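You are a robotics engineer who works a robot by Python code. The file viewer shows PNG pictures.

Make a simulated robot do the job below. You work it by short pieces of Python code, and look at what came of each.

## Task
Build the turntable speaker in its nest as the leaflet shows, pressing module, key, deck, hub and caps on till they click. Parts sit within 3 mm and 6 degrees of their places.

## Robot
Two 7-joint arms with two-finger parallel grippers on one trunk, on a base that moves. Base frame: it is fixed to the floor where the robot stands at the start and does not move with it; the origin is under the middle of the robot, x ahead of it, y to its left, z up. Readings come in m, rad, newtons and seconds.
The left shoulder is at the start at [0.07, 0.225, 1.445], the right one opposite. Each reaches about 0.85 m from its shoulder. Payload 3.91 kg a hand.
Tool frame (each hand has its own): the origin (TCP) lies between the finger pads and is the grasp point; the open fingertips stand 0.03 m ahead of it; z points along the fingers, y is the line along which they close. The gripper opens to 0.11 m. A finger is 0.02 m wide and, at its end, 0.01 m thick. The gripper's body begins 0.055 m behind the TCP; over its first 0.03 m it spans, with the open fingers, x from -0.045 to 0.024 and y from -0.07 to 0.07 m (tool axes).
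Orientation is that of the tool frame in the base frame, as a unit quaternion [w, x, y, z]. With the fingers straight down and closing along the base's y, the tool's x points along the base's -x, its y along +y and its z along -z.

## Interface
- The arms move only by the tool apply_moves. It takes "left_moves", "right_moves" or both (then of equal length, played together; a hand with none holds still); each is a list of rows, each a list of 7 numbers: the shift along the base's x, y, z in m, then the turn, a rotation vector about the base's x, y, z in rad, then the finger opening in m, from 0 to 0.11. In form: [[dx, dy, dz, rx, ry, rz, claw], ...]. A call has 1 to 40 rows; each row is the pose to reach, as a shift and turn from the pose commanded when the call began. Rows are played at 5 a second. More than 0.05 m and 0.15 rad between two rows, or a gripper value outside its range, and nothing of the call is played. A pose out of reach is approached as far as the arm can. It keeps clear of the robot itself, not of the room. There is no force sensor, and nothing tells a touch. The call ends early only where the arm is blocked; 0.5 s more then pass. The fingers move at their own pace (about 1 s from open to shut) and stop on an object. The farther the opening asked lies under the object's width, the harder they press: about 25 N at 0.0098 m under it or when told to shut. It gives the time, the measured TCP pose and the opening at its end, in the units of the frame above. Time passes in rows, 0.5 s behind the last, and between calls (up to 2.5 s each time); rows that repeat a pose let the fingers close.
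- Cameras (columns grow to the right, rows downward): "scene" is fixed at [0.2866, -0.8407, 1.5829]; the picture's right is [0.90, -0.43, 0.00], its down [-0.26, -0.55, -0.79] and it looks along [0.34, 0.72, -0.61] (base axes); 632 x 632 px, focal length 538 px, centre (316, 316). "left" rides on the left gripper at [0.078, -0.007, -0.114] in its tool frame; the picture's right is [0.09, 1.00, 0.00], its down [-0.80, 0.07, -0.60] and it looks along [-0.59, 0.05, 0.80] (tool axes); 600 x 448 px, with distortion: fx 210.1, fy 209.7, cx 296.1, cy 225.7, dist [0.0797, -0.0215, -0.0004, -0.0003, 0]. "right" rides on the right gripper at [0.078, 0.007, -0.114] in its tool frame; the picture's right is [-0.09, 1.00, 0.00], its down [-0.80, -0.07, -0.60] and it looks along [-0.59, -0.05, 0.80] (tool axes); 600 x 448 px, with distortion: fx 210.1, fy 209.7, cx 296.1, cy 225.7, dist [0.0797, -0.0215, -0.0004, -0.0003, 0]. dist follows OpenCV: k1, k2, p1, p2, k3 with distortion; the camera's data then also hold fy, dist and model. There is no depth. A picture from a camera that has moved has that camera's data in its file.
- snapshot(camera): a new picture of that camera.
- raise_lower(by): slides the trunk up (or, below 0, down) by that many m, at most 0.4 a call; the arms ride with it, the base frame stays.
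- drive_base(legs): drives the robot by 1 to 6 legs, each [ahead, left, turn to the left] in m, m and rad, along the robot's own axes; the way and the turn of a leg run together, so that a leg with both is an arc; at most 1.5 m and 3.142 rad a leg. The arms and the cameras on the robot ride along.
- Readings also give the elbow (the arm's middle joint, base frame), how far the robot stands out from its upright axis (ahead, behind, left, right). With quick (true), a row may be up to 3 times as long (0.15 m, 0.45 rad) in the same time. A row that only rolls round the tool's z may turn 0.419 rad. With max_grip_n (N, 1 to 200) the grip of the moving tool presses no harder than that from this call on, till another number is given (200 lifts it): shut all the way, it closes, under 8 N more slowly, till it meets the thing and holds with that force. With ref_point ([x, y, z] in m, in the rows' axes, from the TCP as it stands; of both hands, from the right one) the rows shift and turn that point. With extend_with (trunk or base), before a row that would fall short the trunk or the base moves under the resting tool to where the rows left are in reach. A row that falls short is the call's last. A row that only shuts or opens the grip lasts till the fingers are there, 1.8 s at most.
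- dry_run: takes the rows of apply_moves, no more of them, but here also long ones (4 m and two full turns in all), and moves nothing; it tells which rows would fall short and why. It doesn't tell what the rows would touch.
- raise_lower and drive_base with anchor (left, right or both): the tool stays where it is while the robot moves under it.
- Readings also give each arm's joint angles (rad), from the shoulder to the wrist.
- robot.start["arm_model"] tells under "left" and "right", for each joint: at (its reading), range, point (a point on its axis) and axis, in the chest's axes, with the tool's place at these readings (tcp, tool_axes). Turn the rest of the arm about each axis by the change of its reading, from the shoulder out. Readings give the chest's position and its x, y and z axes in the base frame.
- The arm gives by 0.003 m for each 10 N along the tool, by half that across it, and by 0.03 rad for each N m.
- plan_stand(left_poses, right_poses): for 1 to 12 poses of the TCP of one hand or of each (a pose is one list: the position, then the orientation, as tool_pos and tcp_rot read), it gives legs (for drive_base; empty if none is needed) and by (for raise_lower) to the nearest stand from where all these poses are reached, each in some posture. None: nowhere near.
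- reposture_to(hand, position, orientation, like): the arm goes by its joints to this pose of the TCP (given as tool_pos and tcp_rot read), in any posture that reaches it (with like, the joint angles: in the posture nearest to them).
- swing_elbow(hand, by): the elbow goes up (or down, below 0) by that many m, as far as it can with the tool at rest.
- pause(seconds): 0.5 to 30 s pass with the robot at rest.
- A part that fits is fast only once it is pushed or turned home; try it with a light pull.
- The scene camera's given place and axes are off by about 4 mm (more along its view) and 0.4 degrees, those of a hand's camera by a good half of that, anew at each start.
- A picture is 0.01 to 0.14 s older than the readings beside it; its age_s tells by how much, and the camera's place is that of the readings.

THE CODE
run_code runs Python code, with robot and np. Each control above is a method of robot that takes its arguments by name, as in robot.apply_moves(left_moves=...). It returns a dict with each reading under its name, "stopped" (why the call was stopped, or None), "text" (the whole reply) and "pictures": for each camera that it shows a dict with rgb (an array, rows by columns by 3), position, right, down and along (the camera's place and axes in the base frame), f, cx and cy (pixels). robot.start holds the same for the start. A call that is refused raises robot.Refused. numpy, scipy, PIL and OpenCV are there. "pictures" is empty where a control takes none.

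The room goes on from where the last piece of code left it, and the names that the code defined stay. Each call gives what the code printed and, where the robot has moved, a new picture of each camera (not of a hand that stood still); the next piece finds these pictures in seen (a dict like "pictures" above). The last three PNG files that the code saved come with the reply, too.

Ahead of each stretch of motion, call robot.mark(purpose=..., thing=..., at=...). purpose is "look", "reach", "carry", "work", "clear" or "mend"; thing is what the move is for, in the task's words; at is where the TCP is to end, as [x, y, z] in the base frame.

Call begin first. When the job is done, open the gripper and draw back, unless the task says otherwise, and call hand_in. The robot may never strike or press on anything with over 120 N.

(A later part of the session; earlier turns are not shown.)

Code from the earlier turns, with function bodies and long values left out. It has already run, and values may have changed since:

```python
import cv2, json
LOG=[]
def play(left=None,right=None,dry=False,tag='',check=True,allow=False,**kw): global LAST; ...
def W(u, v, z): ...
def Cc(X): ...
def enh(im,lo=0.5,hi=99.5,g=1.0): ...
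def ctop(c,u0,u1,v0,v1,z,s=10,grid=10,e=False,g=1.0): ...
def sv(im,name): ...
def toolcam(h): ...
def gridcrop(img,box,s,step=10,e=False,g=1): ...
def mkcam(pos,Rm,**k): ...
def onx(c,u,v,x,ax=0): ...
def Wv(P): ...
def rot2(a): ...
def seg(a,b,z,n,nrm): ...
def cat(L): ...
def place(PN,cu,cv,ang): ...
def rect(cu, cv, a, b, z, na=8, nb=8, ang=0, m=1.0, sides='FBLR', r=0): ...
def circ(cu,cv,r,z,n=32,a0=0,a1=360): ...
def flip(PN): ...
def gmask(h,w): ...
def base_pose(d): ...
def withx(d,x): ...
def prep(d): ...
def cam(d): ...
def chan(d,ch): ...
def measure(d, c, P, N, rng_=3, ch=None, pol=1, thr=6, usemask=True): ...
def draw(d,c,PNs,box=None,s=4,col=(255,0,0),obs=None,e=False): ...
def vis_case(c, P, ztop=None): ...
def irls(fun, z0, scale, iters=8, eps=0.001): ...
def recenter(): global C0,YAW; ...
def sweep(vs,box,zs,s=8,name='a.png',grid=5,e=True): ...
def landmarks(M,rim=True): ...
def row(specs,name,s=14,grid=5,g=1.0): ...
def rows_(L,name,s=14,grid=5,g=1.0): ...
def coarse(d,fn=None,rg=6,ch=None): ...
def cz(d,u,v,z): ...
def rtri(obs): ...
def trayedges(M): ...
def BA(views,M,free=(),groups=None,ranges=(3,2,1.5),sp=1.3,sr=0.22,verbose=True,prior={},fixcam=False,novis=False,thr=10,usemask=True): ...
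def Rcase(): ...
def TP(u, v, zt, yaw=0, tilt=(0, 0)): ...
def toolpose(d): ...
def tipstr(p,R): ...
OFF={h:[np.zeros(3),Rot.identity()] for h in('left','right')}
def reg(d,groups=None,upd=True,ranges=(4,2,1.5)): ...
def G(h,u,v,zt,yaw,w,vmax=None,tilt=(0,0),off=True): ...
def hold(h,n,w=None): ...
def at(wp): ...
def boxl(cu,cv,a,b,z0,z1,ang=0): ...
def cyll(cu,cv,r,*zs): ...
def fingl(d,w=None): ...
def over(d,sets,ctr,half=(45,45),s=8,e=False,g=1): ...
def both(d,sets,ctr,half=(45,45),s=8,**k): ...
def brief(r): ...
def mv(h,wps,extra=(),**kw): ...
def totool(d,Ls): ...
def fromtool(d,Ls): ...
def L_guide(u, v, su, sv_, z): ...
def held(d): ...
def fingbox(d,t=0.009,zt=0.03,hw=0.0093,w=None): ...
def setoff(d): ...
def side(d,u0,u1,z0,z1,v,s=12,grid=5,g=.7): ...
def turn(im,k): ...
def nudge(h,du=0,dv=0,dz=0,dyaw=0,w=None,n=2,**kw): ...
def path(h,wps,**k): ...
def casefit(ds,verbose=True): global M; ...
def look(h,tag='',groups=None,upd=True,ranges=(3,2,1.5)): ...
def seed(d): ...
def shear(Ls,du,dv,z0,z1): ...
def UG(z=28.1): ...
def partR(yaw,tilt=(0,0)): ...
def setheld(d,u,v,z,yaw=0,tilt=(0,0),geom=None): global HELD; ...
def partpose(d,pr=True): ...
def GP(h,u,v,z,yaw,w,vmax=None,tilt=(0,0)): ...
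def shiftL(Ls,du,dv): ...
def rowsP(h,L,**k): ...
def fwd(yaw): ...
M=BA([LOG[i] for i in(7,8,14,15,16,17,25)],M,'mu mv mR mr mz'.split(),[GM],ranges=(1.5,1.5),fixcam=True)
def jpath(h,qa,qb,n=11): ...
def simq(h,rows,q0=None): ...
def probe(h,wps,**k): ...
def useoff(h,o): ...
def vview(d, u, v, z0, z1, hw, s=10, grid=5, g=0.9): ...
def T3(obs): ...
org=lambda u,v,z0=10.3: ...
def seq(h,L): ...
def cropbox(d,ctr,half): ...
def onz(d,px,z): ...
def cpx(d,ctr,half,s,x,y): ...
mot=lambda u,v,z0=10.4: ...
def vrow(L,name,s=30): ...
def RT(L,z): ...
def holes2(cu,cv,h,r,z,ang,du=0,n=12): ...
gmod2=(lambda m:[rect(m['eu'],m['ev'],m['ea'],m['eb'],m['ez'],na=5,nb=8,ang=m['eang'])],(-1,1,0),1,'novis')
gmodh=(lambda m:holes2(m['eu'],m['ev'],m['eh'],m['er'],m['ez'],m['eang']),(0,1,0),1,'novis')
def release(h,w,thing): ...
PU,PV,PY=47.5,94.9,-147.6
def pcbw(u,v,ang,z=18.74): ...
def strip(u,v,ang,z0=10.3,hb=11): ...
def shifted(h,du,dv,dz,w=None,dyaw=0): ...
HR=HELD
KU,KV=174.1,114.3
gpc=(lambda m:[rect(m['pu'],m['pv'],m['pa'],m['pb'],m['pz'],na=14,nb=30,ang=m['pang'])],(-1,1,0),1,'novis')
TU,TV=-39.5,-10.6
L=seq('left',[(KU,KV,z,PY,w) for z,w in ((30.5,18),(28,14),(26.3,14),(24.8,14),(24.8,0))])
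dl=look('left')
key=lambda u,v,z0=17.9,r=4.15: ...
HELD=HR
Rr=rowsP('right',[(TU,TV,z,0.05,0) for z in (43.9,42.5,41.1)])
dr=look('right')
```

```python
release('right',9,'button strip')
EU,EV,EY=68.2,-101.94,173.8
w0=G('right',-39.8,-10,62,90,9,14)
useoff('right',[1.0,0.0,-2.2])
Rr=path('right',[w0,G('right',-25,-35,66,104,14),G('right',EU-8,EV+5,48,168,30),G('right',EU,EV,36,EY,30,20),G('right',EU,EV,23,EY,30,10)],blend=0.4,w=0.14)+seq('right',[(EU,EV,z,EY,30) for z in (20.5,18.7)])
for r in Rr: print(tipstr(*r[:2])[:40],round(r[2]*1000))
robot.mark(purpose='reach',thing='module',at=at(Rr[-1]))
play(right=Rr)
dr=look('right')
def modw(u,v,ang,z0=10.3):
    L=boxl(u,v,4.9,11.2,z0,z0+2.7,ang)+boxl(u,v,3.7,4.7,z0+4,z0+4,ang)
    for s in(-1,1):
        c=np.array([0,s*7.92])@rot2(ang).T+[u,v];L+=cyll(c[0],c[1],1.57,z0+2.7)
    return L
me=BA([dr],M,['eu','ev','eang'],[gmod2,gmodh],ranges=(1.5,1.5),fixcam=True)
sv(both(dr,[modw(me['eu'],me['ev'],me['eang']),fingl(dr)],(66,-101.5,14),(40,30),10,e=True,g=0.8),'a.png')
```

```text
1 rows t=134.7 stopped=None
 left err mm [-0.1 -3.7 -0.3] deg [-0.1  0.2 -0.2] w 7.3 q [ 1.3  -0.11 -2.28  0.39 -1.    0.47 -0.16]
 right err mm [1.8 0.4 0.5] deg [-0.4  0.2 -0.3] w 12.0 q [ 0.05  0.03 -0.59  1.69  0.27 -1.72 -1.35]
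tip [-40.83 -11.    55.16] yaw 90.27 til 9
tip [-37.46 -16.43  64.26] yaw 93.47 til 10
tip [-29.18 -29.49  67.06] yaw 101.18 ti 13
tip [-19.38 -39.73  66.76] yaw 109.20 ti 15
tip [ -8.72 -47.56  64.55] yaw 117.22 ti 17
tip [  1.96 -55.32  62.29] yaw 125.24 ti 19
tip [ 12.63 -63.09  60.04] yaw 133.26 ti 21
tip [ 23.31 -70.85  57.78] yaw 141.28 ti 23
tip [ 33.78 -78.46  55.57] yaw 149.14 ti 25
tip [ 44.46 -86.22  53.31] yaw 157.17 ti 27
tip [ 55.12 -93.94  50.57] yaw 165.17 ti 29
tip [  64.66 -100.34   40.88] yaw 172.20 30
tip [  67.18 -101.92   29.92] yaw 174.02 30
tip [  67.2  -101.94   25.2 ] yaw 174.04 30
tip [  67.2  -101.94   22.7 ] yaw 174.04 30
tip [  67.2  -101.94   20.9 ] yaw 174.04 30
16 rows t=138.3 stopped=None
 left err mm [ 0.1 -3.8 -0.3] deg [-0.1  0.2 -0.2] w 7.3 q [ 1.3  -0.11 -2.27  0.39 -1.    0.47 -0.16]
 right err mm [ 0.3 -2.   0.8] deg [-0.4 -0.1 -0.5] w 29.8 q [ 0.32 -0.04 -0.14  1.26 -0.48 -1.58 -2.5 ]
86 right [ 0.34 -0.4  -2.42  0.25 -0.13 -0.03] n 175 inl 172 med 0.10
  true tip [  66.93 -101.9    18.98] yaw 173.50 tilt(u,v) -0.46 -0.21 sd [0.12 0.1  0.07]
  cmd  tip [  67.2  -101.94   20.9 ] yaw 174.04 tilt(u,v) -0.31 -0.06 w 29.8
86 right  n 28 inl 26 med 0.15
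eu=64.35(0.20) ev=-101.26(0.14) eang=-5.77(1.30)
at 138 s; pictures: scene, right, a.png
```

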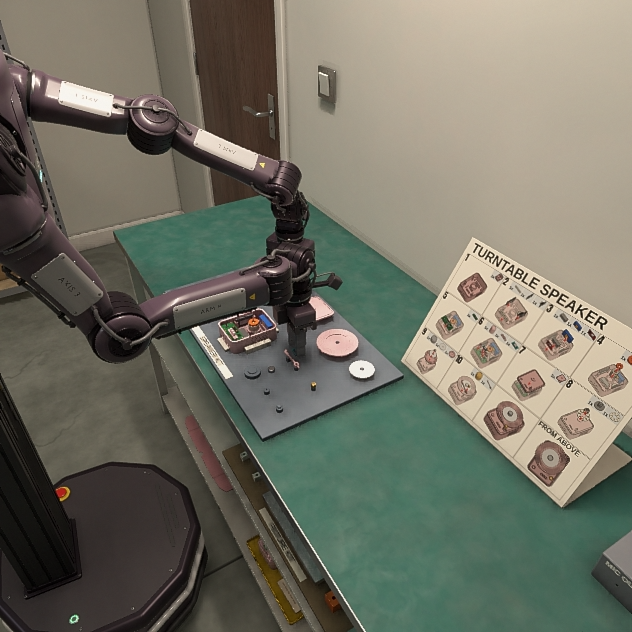

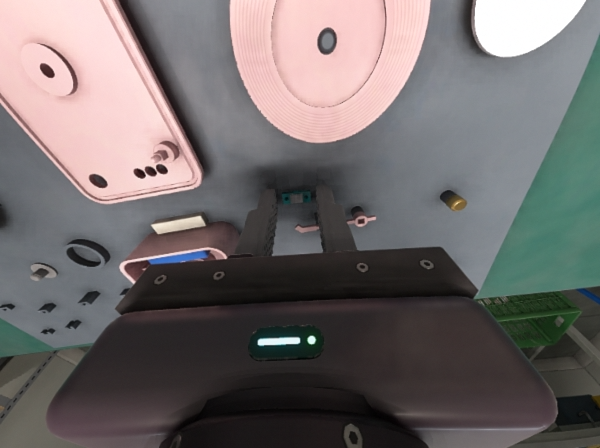

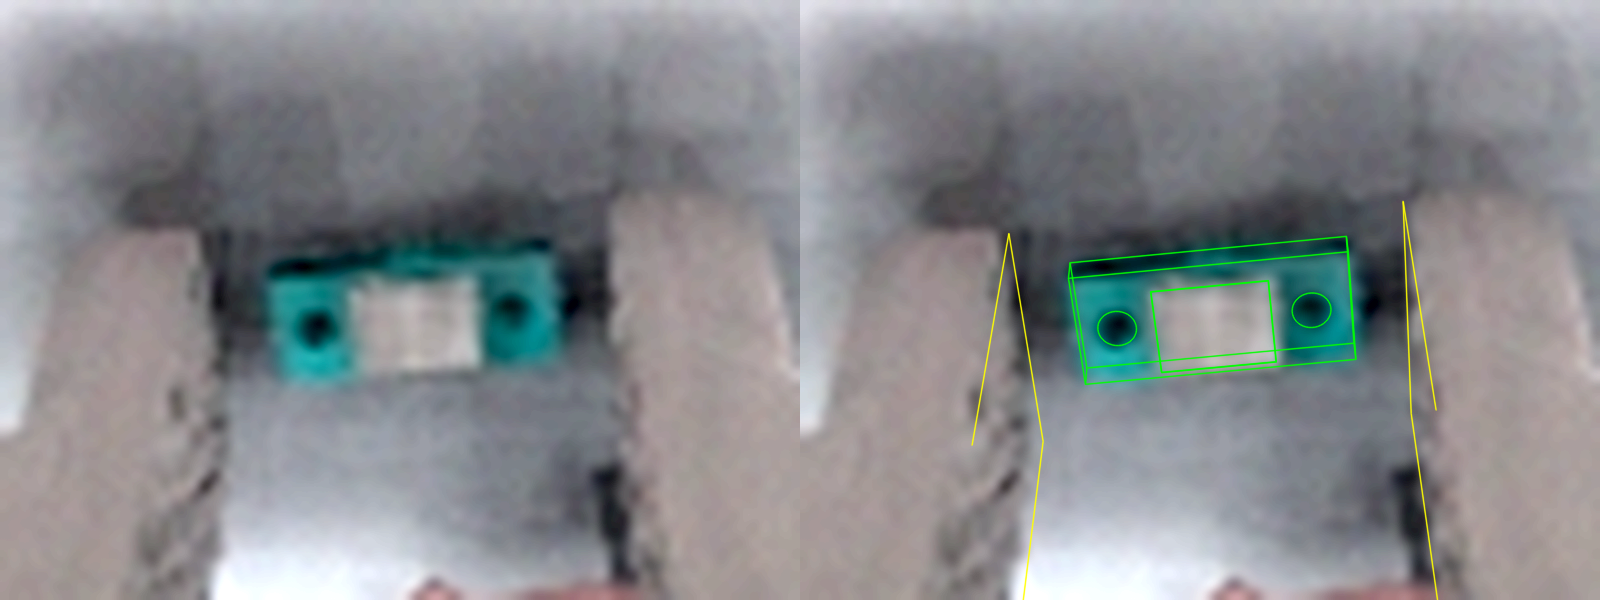

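```python
useoff('right',[0.3,0.0,-2.05])
Rr=seq('right',[(EU,EV+0.1,z,EY,w) for z,w in ((15.6,30),(13.8,27),(12.3,27),(10.9,27))])
robot.mark(purpose='reach',thing='module',at=at(Rr[-1]))
play(right=Rr)
dr=look('right')
```

```text
4 rows t=139.6 stopped=None
 left err mm [ 0.1 -3.8 -0.3] deg [-0.1  0.2 -0.2] w 7.3 q [ 1.3  -0.11 -2.27  0.39 -1.    0.47 -0.16]
 right err mm [ 2.1 -0.5  0.1] deg [-0.1 -0.1 -0.4] w 26.8 q [ 0.33 -0.04 -0.14  1.23 -0.48 -1.56 -2.51]
87 right [-1.05 -0.53 -2.76  0.19 -0.05 -0.04] n 158 inl 150 med 0.13
  true tip [  67.57 -101.32   10.48] yaw 174.01 tilt(u,v) 0.24 0.06 sd [0.11 0.1  0.07]
  cmd  tip [  67.9  -101.84   12.95] yaw 174.34 tilt(u,v) 0.15 0.16 w 26.8
at 140 s; pictures: scene, right
```

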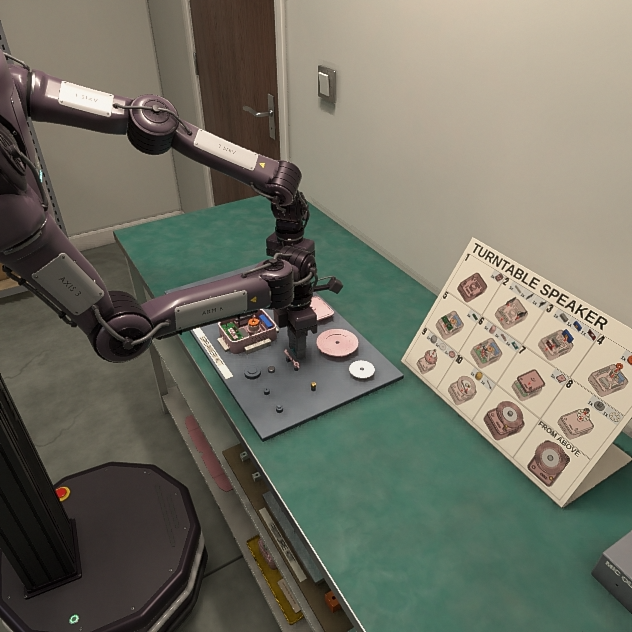

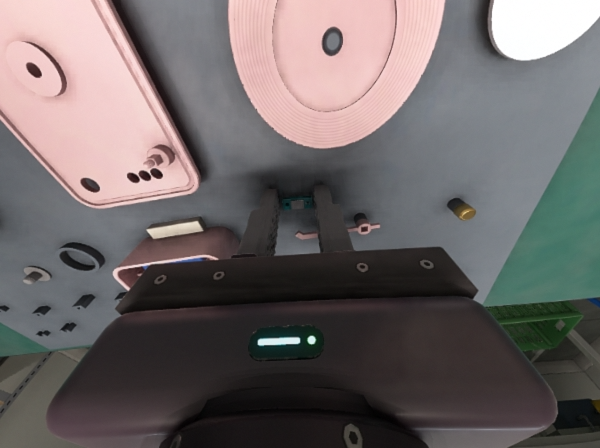

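```python
play(right=hold('right',1,0),max_grip_n=30)
dr=look('right')
me=BA([dr],M,['eu','ev','eang'],[gmod2,gmodh],ranges=(1.5,1.5),fixcam=True,usemask=False)
me2=BA([dr],M,['eu','ev','eang'],[gmodh],ranges=(1.5,1.5),fixcam=True,usemask=False)
sv(both(dr,[modw(me2['eu'],me2['ev'],me2['eang']),fingl(dr)],(66,-101.5,14),(30,20),13,e=True,g=0.8),'a.png')
```

```text
1 rows t=140.3 stopped=None
 left err mm [ 0.1 -3.8 -0.3] deg [-0.1  0.2 -0.2] w 7.3 q [ 1.3  -0.11 -2.27  0.39 -1.    0.47 -0.16]
 right err mm [ 1.8 -1.   0.2] deg [-0.1 -0.1 -0.4] w 22.0 q [ 0.33 -0.04 -0.14  1.23 -0.48 -1.56 -2.51]
88 right [-1.03 -0.57 -2.79  0.2  -0.04 -0.04] n 158 inl 150 med 0.09
  true tip [  67.29 -101.82   10.64] yaw 174.00 tilt(u,v) 0.24 0.12 sd [0.11 0.1  0.08]
  cmd  tip [  67.9  -101.84   12.95] yaw 174.34 tilt(u,v) 0.15 0.16 w 22.0
88 right  n 14 inl 11 med 0.14
eu=63.29(0.40) ev=-101.27(0.21) eang=-5.60(2.45)
88 right  n 10 inl 8 med 0.13
eu=63.22(0.47) ev=-101.19(0.30) eang=-6.04(2.97)
at 140 s; pictures: scene, right, a.png
```

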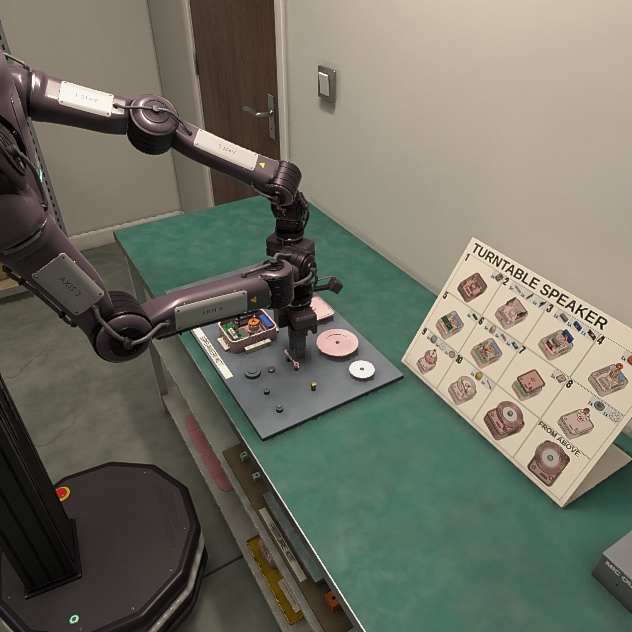

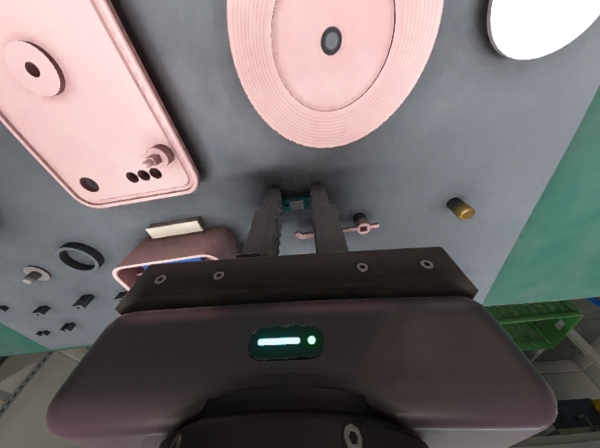

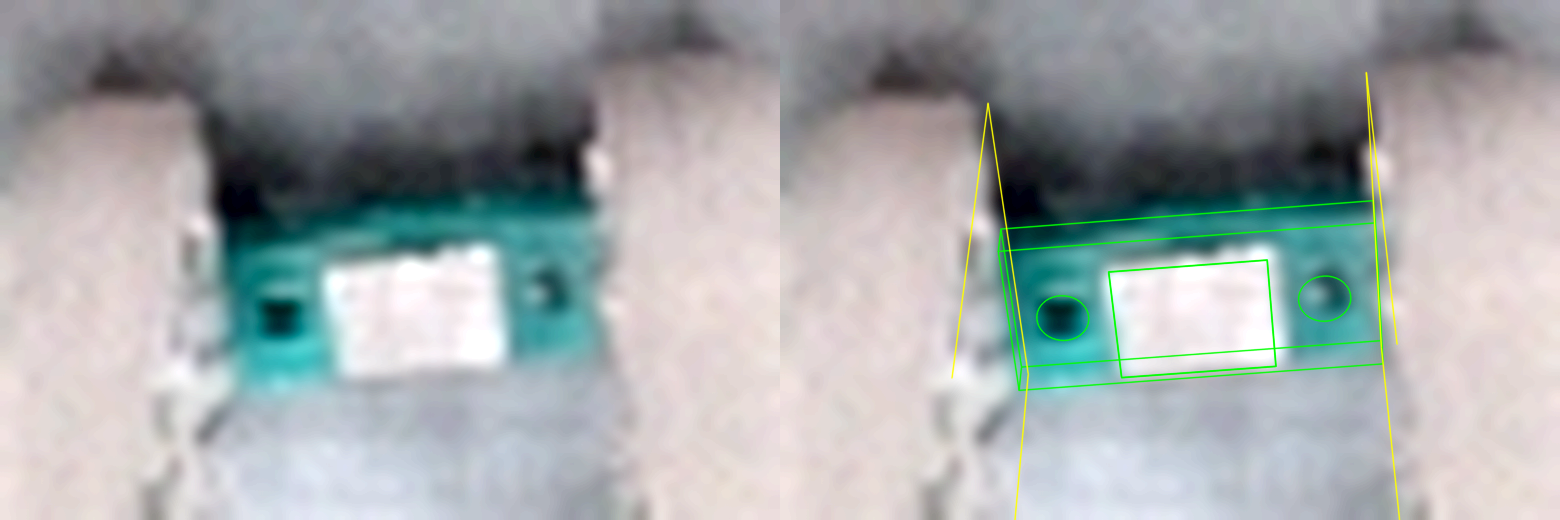

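```python
setheld(dr,63.4,-101.35,10.3,-6.0,geom=modw(63.4,-101.35,-6.0));HR=HELD
TU,TV=-27.5,4.35
w0=GP('right',63.4,-101.35,36,-6,0,18)
useoff('right',[1.0,-0.2,-2.0])
Rr=path('right',[w0,GP('right',50,-90,57,-5,0,25),GP('right',TU+4,TV-18,59,0,0,40),GP('right',TU+.5,TV,57,0,0,20),GP('right',TU,TV,52,0,0,6)],blend=0.4)+rowsP('right',[(TU,TV,z,0,0) for z in (50,48.4)])
for r in Rr: print(tipstr(*r[:2])[:40])
robot.mark(purpose='carry',thing='module',at=at(Rr[-1]))
play(right=Rr)
dr=look('right');X,a,t=partpose(dr);casefit([dr]);mp=BA([dr],M,['pu','pv','pang'],[gpc],ranges=(2,1.5,1.2),fixcam=True,thr=6)
sv(both(dr,[held(dr),pcbw(mp['pu'],mp['pv'],mp['pang'],38.3),fingl(dr)],(TU-3,TV,45),(55,35),7,e=True,g=0.8),'a.png')
rows_([[(dr,(-40,-15,-12,20),X[2]+2.7),(dr,(-40,-15,-12,20),41.15)]],'b.png',24,2)
```

```text
tip [  67.89 -101.84   19.86] yaw 174.34
tip [  66.79 -100.98   35.31] yaw 174.41
tip [ 57.85 -93.82  51.21] yaw 175.01 ti
tip [ 39.06 -75.69  59.33] yaw 176.28 ti
tip [ 14.47 -50.1   60.39] yaw 177.95 ti
tip [ -9.51 -24.47  60.95] yaw 179.58 ti
tip [-21.98  -4.3   60.06] yaw -179.70 t
tip [-24.29   4.07  56.59] yaw -179.66 t
tip [-24.59   4.49  54.34] yaw -179.66 t
tip [-24.59   4.49  52.34] yaw -179.66 t
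tip [-24.59   4.49  50.74] yaw -179.66 t
11 rows t=142.8 stopped=None
 left err mm [-0.  -3.7 -0.3] deg [-0.   0.1 -0.1] w 7.3 q [ 1.3  -0.11 -2.27  0.39 -1.    0.47 -0.16]
 right err mm [ 0.8 -0.5 -0. ] deg [-0.4  0.1 -0.5] w 22.0 q [ 0.07 -0.1  -0.38  1.61 -0.44 -1.73 -2.42]
89 right [ 1.35 -0.23 -3.08  0.19 -0.02 -0.  ] n 247 inl 236 med 0.12
  true tip [-24.82   4.01  48.18] yaw 179.86 tilt(u,v) 0.03 0.26 sd [0.17 0.13 0.14]
  cmd  tip [-24.59   4.49  50.74] yaw -179.66 tilt(u,v) 0.13 0.18 w 22.0
  part at [-28.74   4.08  47.84] yaw -0.14 tilt [-0.2   0.11]
case at -0.39 0.42 -0.09 deg
89 right  n 43 inl 37 med 0.15
pu=-35.71(0.15) pv=0.71(0.12) pang=-0.74(0.38)
held centre [-28.72   4.14  49.8 ] min [-33.65  -7.07  47.76] max [-23.79  15.36  51.84]
at 143 s; pictures: scene, right, a.png, b.png
```

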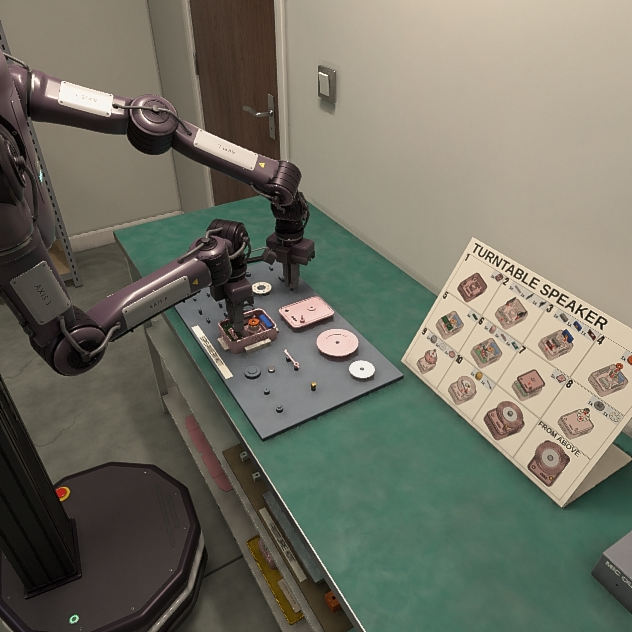

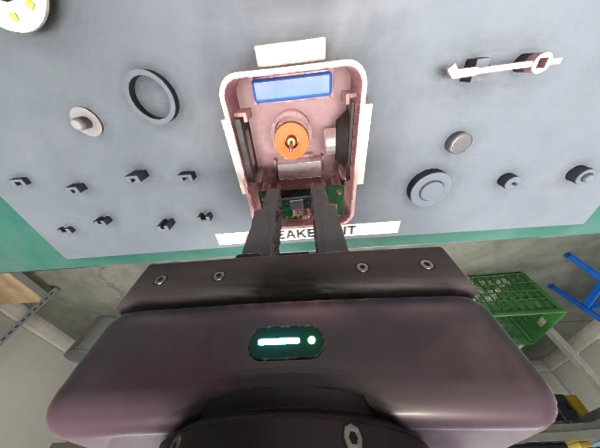

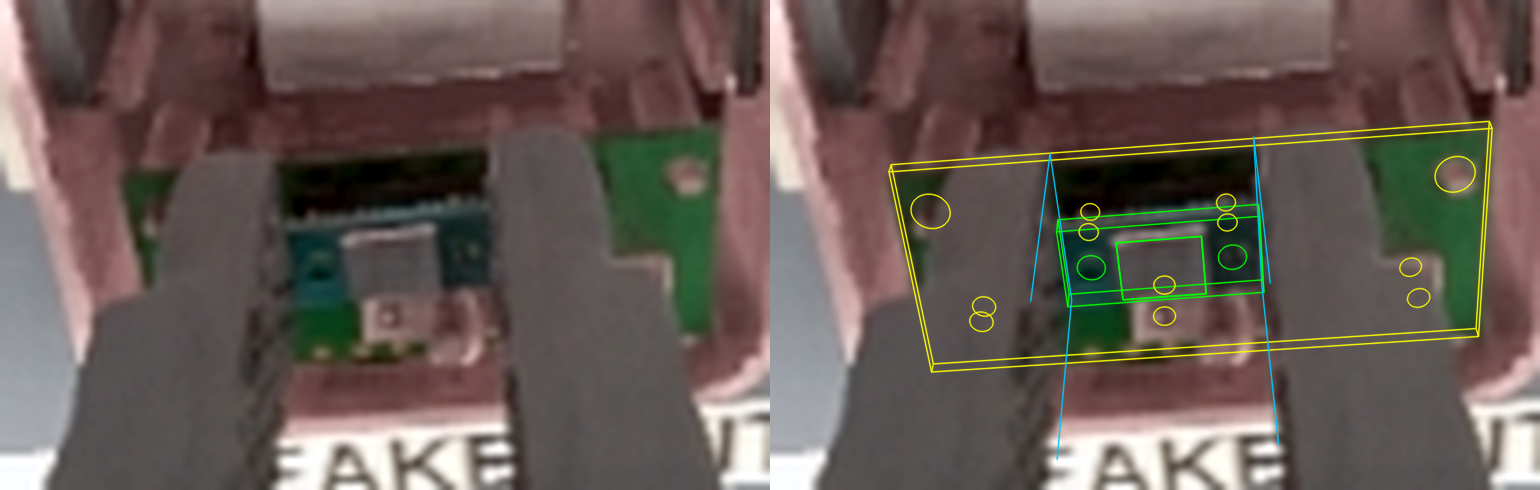

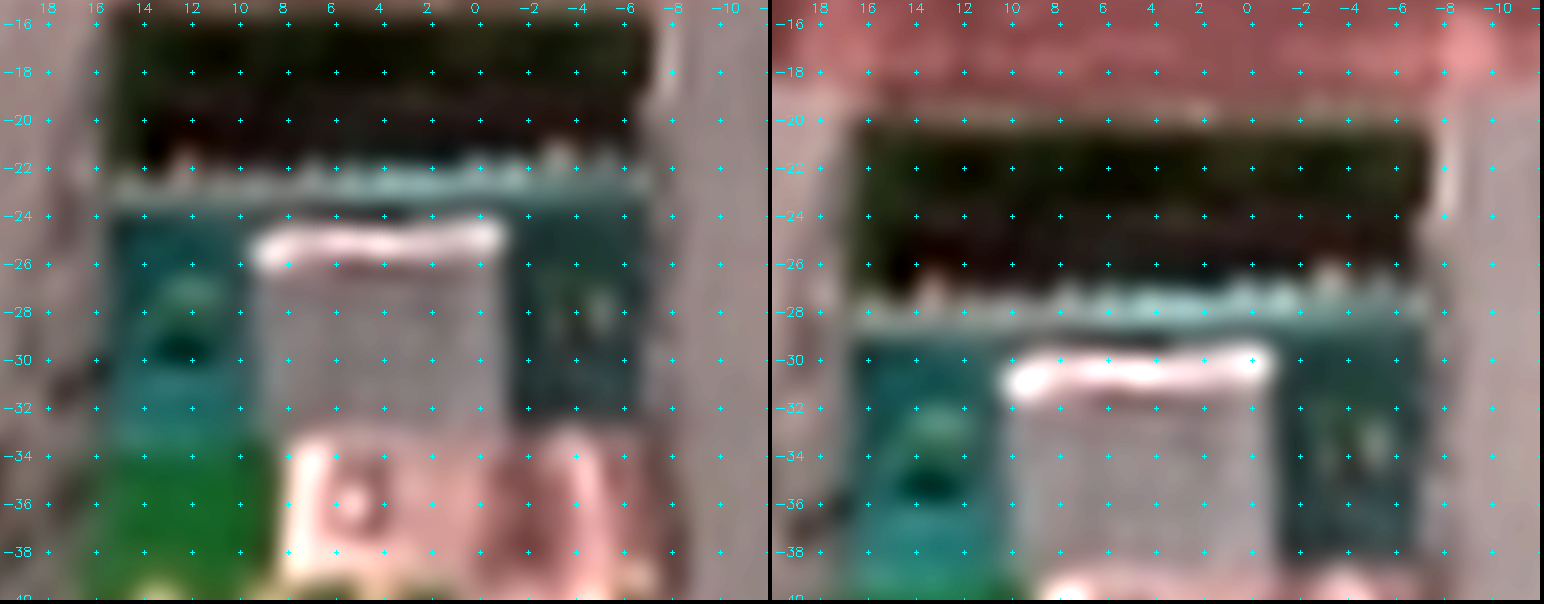

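```python
rows_([[(LOG[i],(54,76,-117,-86),13.0) for i in (86,87)],[(LOG[88],(54,76,-117,-86),13.0),(LOG[71],(54,76,-117,-86),13.0)]],'a.png',25,2)
ims=[cv2.resize(enh(LOG[i]['rgb'][180:225,268:326],g=0.8),None,fx=13,fy=13,interpolation=cv2.INTER_LANCZOS4) for i in (88,89)]
sv(np.hstack(ims),'b.png')
```

```text
at 143 s; pictures: a.png, b.png
```

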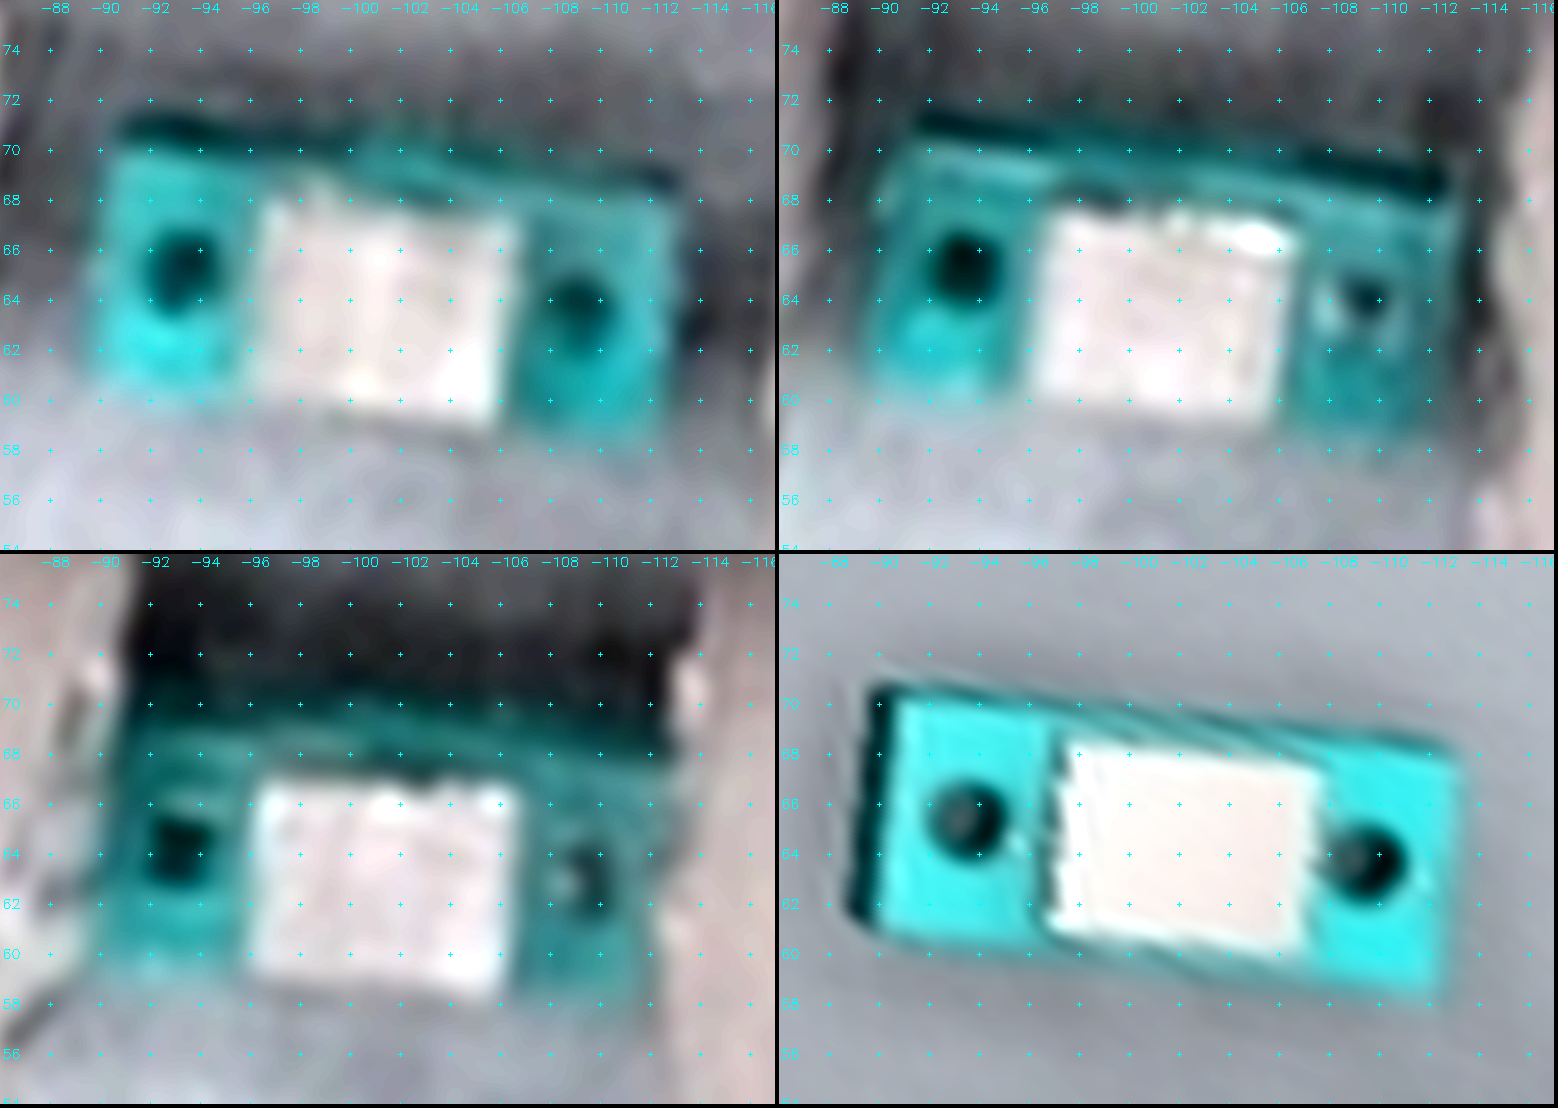

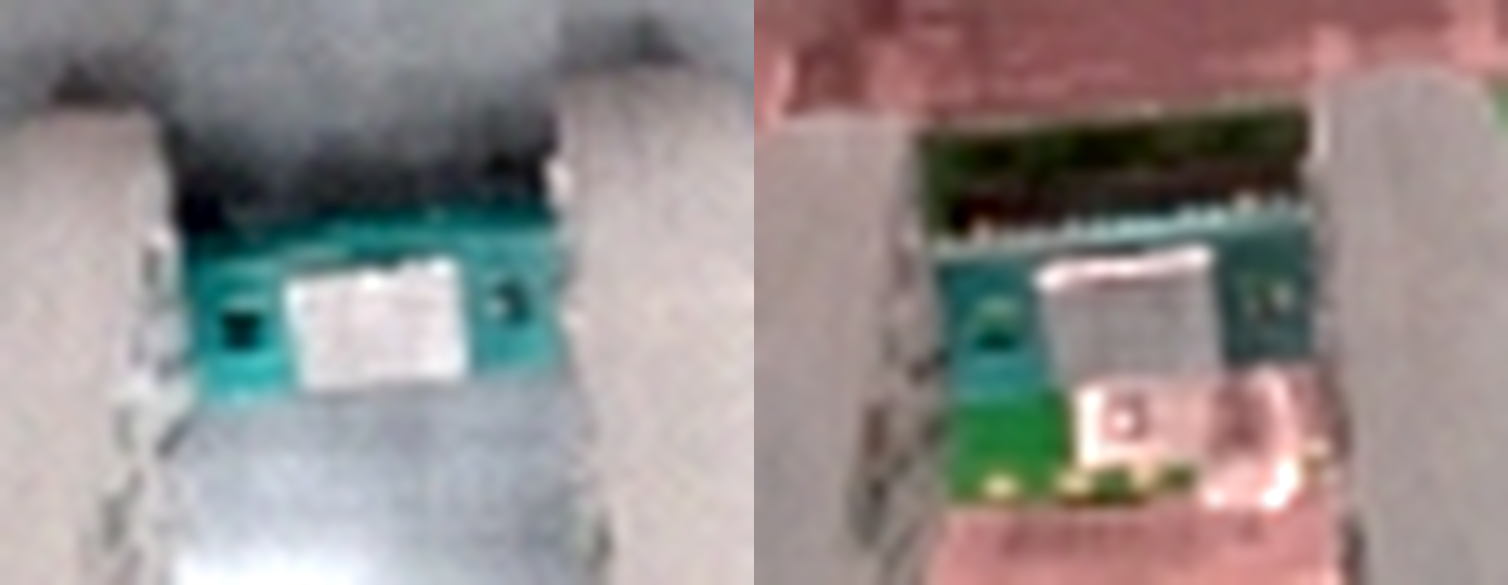

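```python
setheld(dr,-28.3,4.15,47.84,1.2,geom=modw(-28.3,4.15,1.2,47.84));HR=HELD
TU,TV=-27.4,4.55
useoff('right',[0.2,-0.35,-2.35])
Rr=rowsP('right',[(TU,TV,z,-0.2,0) for z in (46.9,45.8,44.7)])
robot.mark(purpose='carry',thing='module',at=at(Rr[-1]))
play(right=Rr)
dr=look('right');X,a,t=partpose(dr);mp=BA([dr],M,['pu','pv','pang'],[gpc],ranges=(2,1.5,1.2),fixcam=True,thr=6)
sv(both(dr,[held(dr),pcbw(mp['pu'],mp['pv'],mp['pang'],38.3)],(TU-1,TV,45),(28,20),14,e=True,g=0.7),'a.png')
```

```text
3 rows t=144.4 stopped=None
 left err mm [-0.  -3.7 -0.3] deg [-0.   0.1 -0.1] w 7.3 q [ 1.3  -0.11 -2.27  0.39 -1.    0.47 -0.16]
 right err mm [ 1.3 -0.4 -0.2] deg [-0.2  0.1 -0.2] w 22.0 q [ 0.08 -0.1  -0.38  1.6  -0.44 -1.72 -2.4 ]
90 right [ 0.68 -1.48 -2.22  0.2  -0.07  0.01] n 246 inl 224 med 0.13
  true tip [-23.73   3.87  44.76] yaw 178.85 tilt(u,v) 0.04 0.27 sd [0.16 0.12 0.14]
  cmd  tip [-24.11   4.73  47.36] yaw 178.93 tilt(u,v) 0.14 0.19 w 22.0
  part at [-27.22   4.01  44.45] yaw 0.19 tilt [ 0.02 -0.  ]
90 right  n 39 inl 31 med 0.16
pu=-35.89(0.15) pv=0.71(0.12) pang=-0.24(0.37)
held centre [-27.22   4.01  46.45] min [-32.16  -7.21  44.45] max [-22.28  15.23  48.45]
at 144 s; pictures: scene, right, a.png
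```

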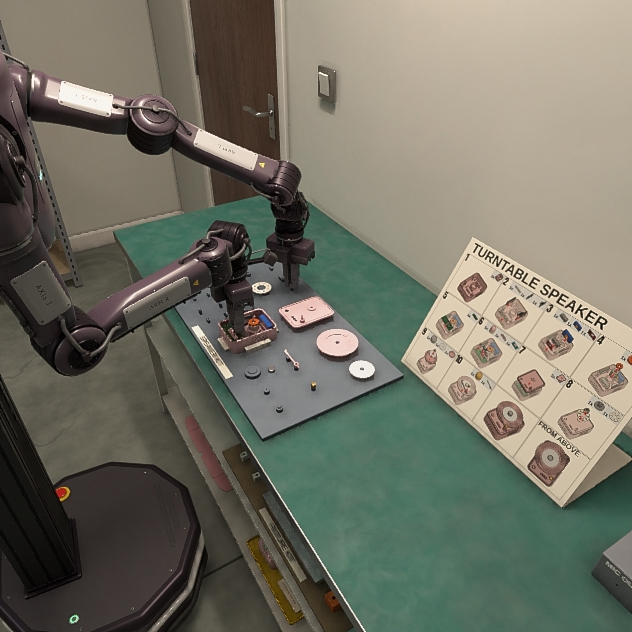

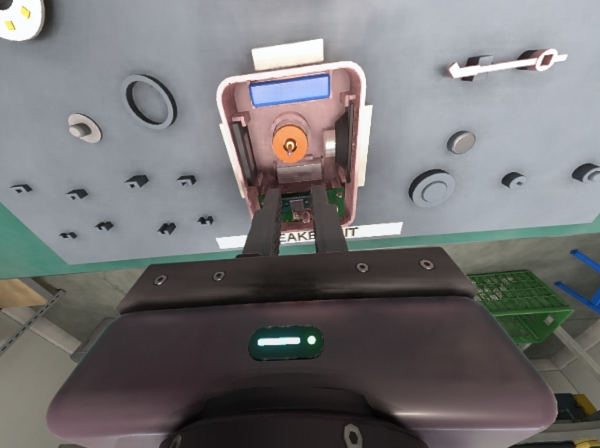

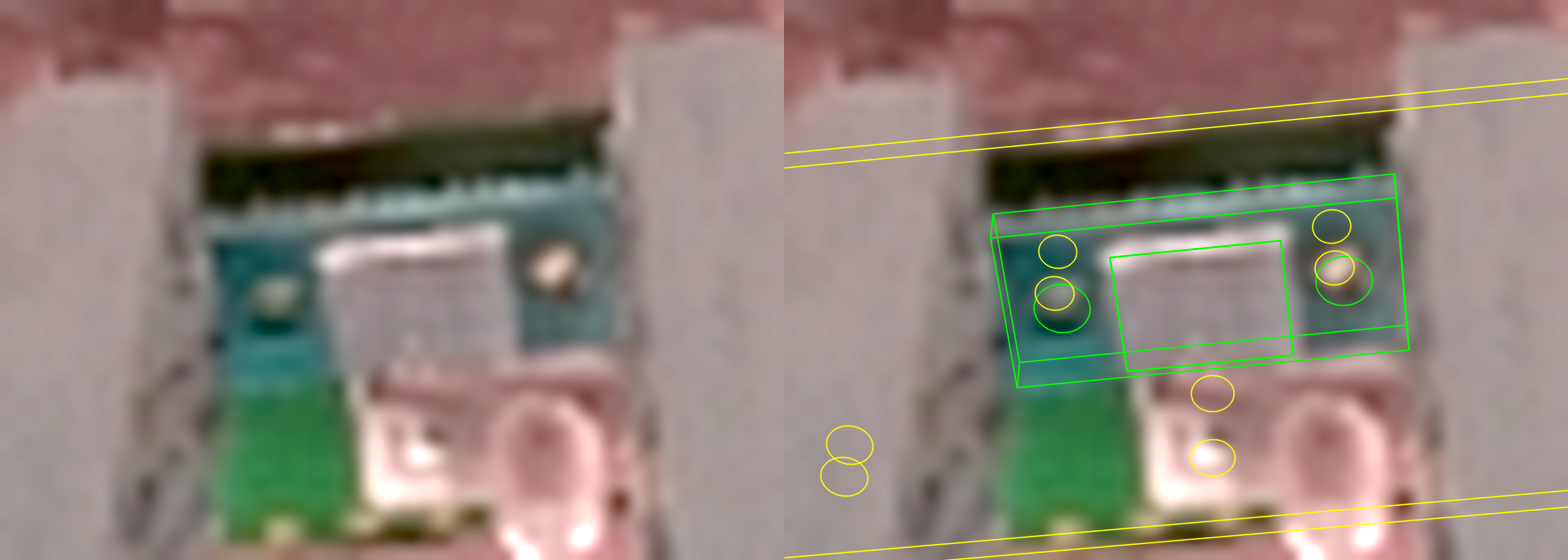

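```python
useoff('right',[0.3,-0.65,-2.5])
TU,TV=-27.45,4.5
Rr=rowsP('right',[(TU,TV,z,-0.2,0) for z in (43.2,42,40.8,39.4,38)])
robot.mark(purpose='work',thing='module',at=at(GP('right',TU,TV,41.15,-0.2,0)))
play(right=Rr)
sav=[OFF['right'][0].copy(),OFF['right'][1]]
dr=look('right',upd=False);X,a,t=partpose(dr);mp=BA([dr],M,['pu','pv','pang'],[gpc],ranges=(2,1.5,1.2),fixcam=True,thr=6)
sv(both(dr,[held(dr),pcbw(mp['pu'],mp['pv'],mp['pang'],38.3)],(TU-1,TV,43),(28,20),14,e=True,g=0.7),'a.png')
```

```text
5 rows t=145.7 stopped=None
 left err mm [-0.  -3.7 -0.2] deg [-0.   0.1 -0.1] w 7.3 q [ 1.3  -0.11 -2.27  0.39 -1.    0.47 -0.16]
 right err mm [ 1.1 -1.9  3.3] deg [-0.3  0.1 -0.2] w 22.0 q [ 0.08 -0.09 -0.39  1.58 -0.43 -1.71 -2.39]
91 right [-0.02 -0.45 -2.78  0.2  -0.1  -0.09] n 237 inl 216 med 0.13
  true tip [-24.14   4.09  40.52] yaw 178.38 tilt(u,v) -0.03 0.30 sd [0.15 0.12 0.13]
  cmd  tip [-24.26   4.98  40.81] yaw 178.55 tilt(u,v) 0.12 0.19 w 22.0
  part at [-27.63   4.27  40.21] yaw -0.28 tilt [-0.06  0.02]
91 right  n 39 inl 34 med 0.15
pu=-35.12(0.15) pv=0.38(0.12) pang=-0.69(0.38)
held centre [-27.63   4.27  42.21] min [-32.59  -6.96  40.2 ] max [-22.67  15.49  44.22]
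at 146 s; pictures: scene, right, a.png
```

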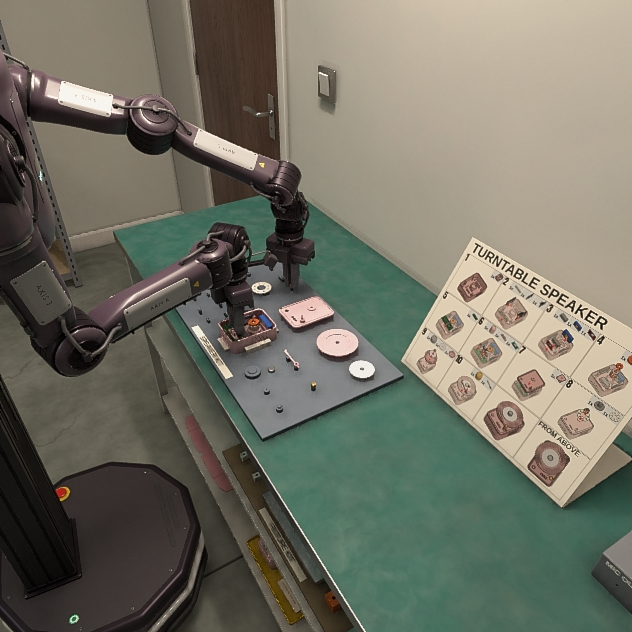

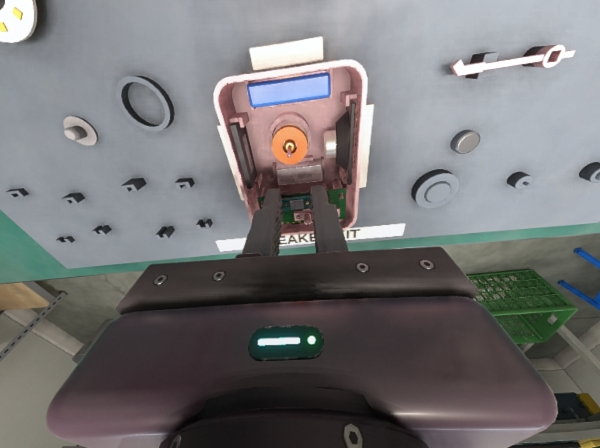

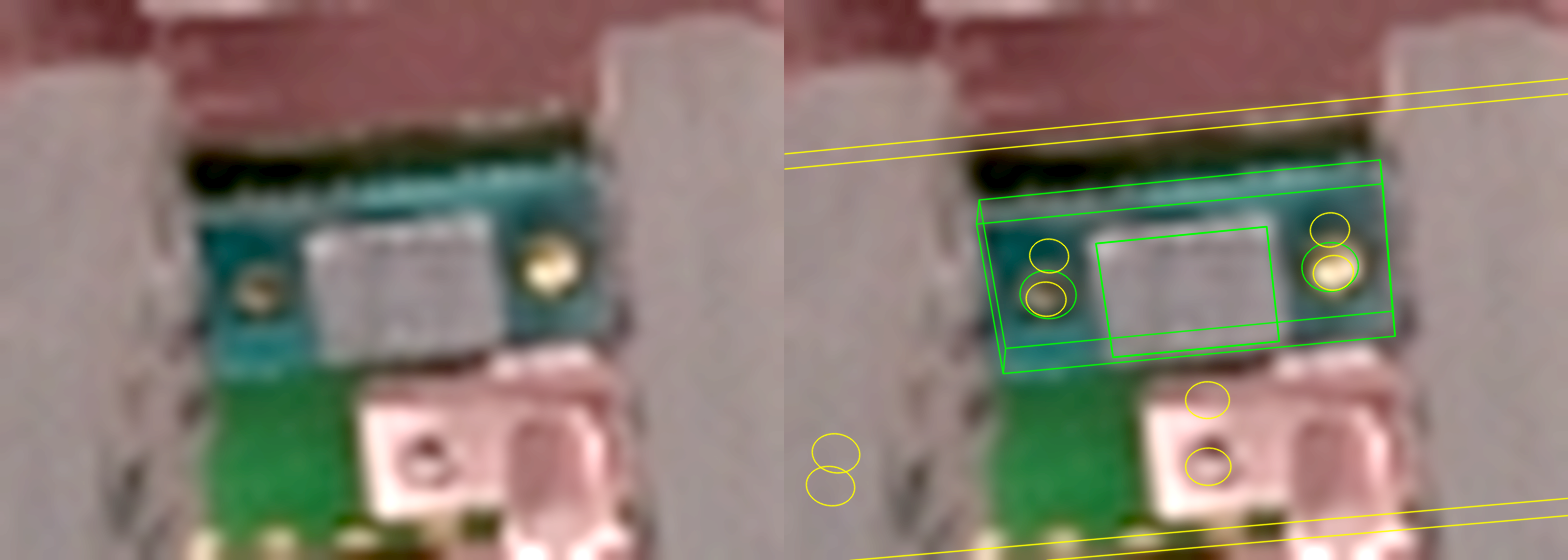

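```python
Rr=rowsP('right',[(TU,TV,z,-0.2,0) for z in (36.5,35)])
robot.mark(purpose='work',thing='module',at=at(GP('right',TU,TV,40.2,-0.2,0)))
play(right=Rr)
dr=look('right',upd=False);X,a,t=partpose(dr);mp=BA([dr],M,['pu','pv','pang'],[gpc],ranges=(2,1.5,1.2),fixcam=True,thr=6)
sv(both(dr,[held(dr),pcbw(mp['pu'],mp['pv'],mp['pang'],38.3)],(TU-1,TV,43),(28,20),14,e=True,g=0.7),'a.png')
rows_([[(LOG[i],(-56,-14,-42,42),38.3)] for i in (90,91,92)],'b.png',12,5)
```

```text
2 rows t=146.3 stopped=None
 left err mm [-0.8 -4.   0.7] deg [-0.   0.1 -0.1] w 7.3 q [ 1.3  -0.11 -2.28  0.38 -1.    0.47 -0.16]
 right err mm [ 1.3 -2.   6.2] deg [-0.5  0.1 -0.2] w 22.0 q [ 0.08 -0.09 -0.39  1.58 -0.43 -1.71 -2.39]
92 right [ 0.   -0.63 -2.84  0.27 -0.07 -0.09] n 238 inl 220 med 0.13
  true tip [-23.98   3.96  40.34] yaw 178.36 tilt(u,v) -0.05 0.36 sd [0.16 0.12 0.13]
  cmd  tip [-24.26   4.98  37.81] yaw 178.55 tilt(u,v) 0.12 0.19 w 22.0
  part at [-27.47   4.13  40.03] yaw -0.30 tilt [-0.08  0.08]
92 right  n 39 inl 35 med 0.15
pu=-34.95(0.14) pv=0.24(0.12) pang=-0.45(0.36)
held centre [-27.46   4.13  42.03] min [-32.42  -7.1   40.01] max [-22.5   15.36  44.05]
at 146 s; pictures: scene, a.png, b.png
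```

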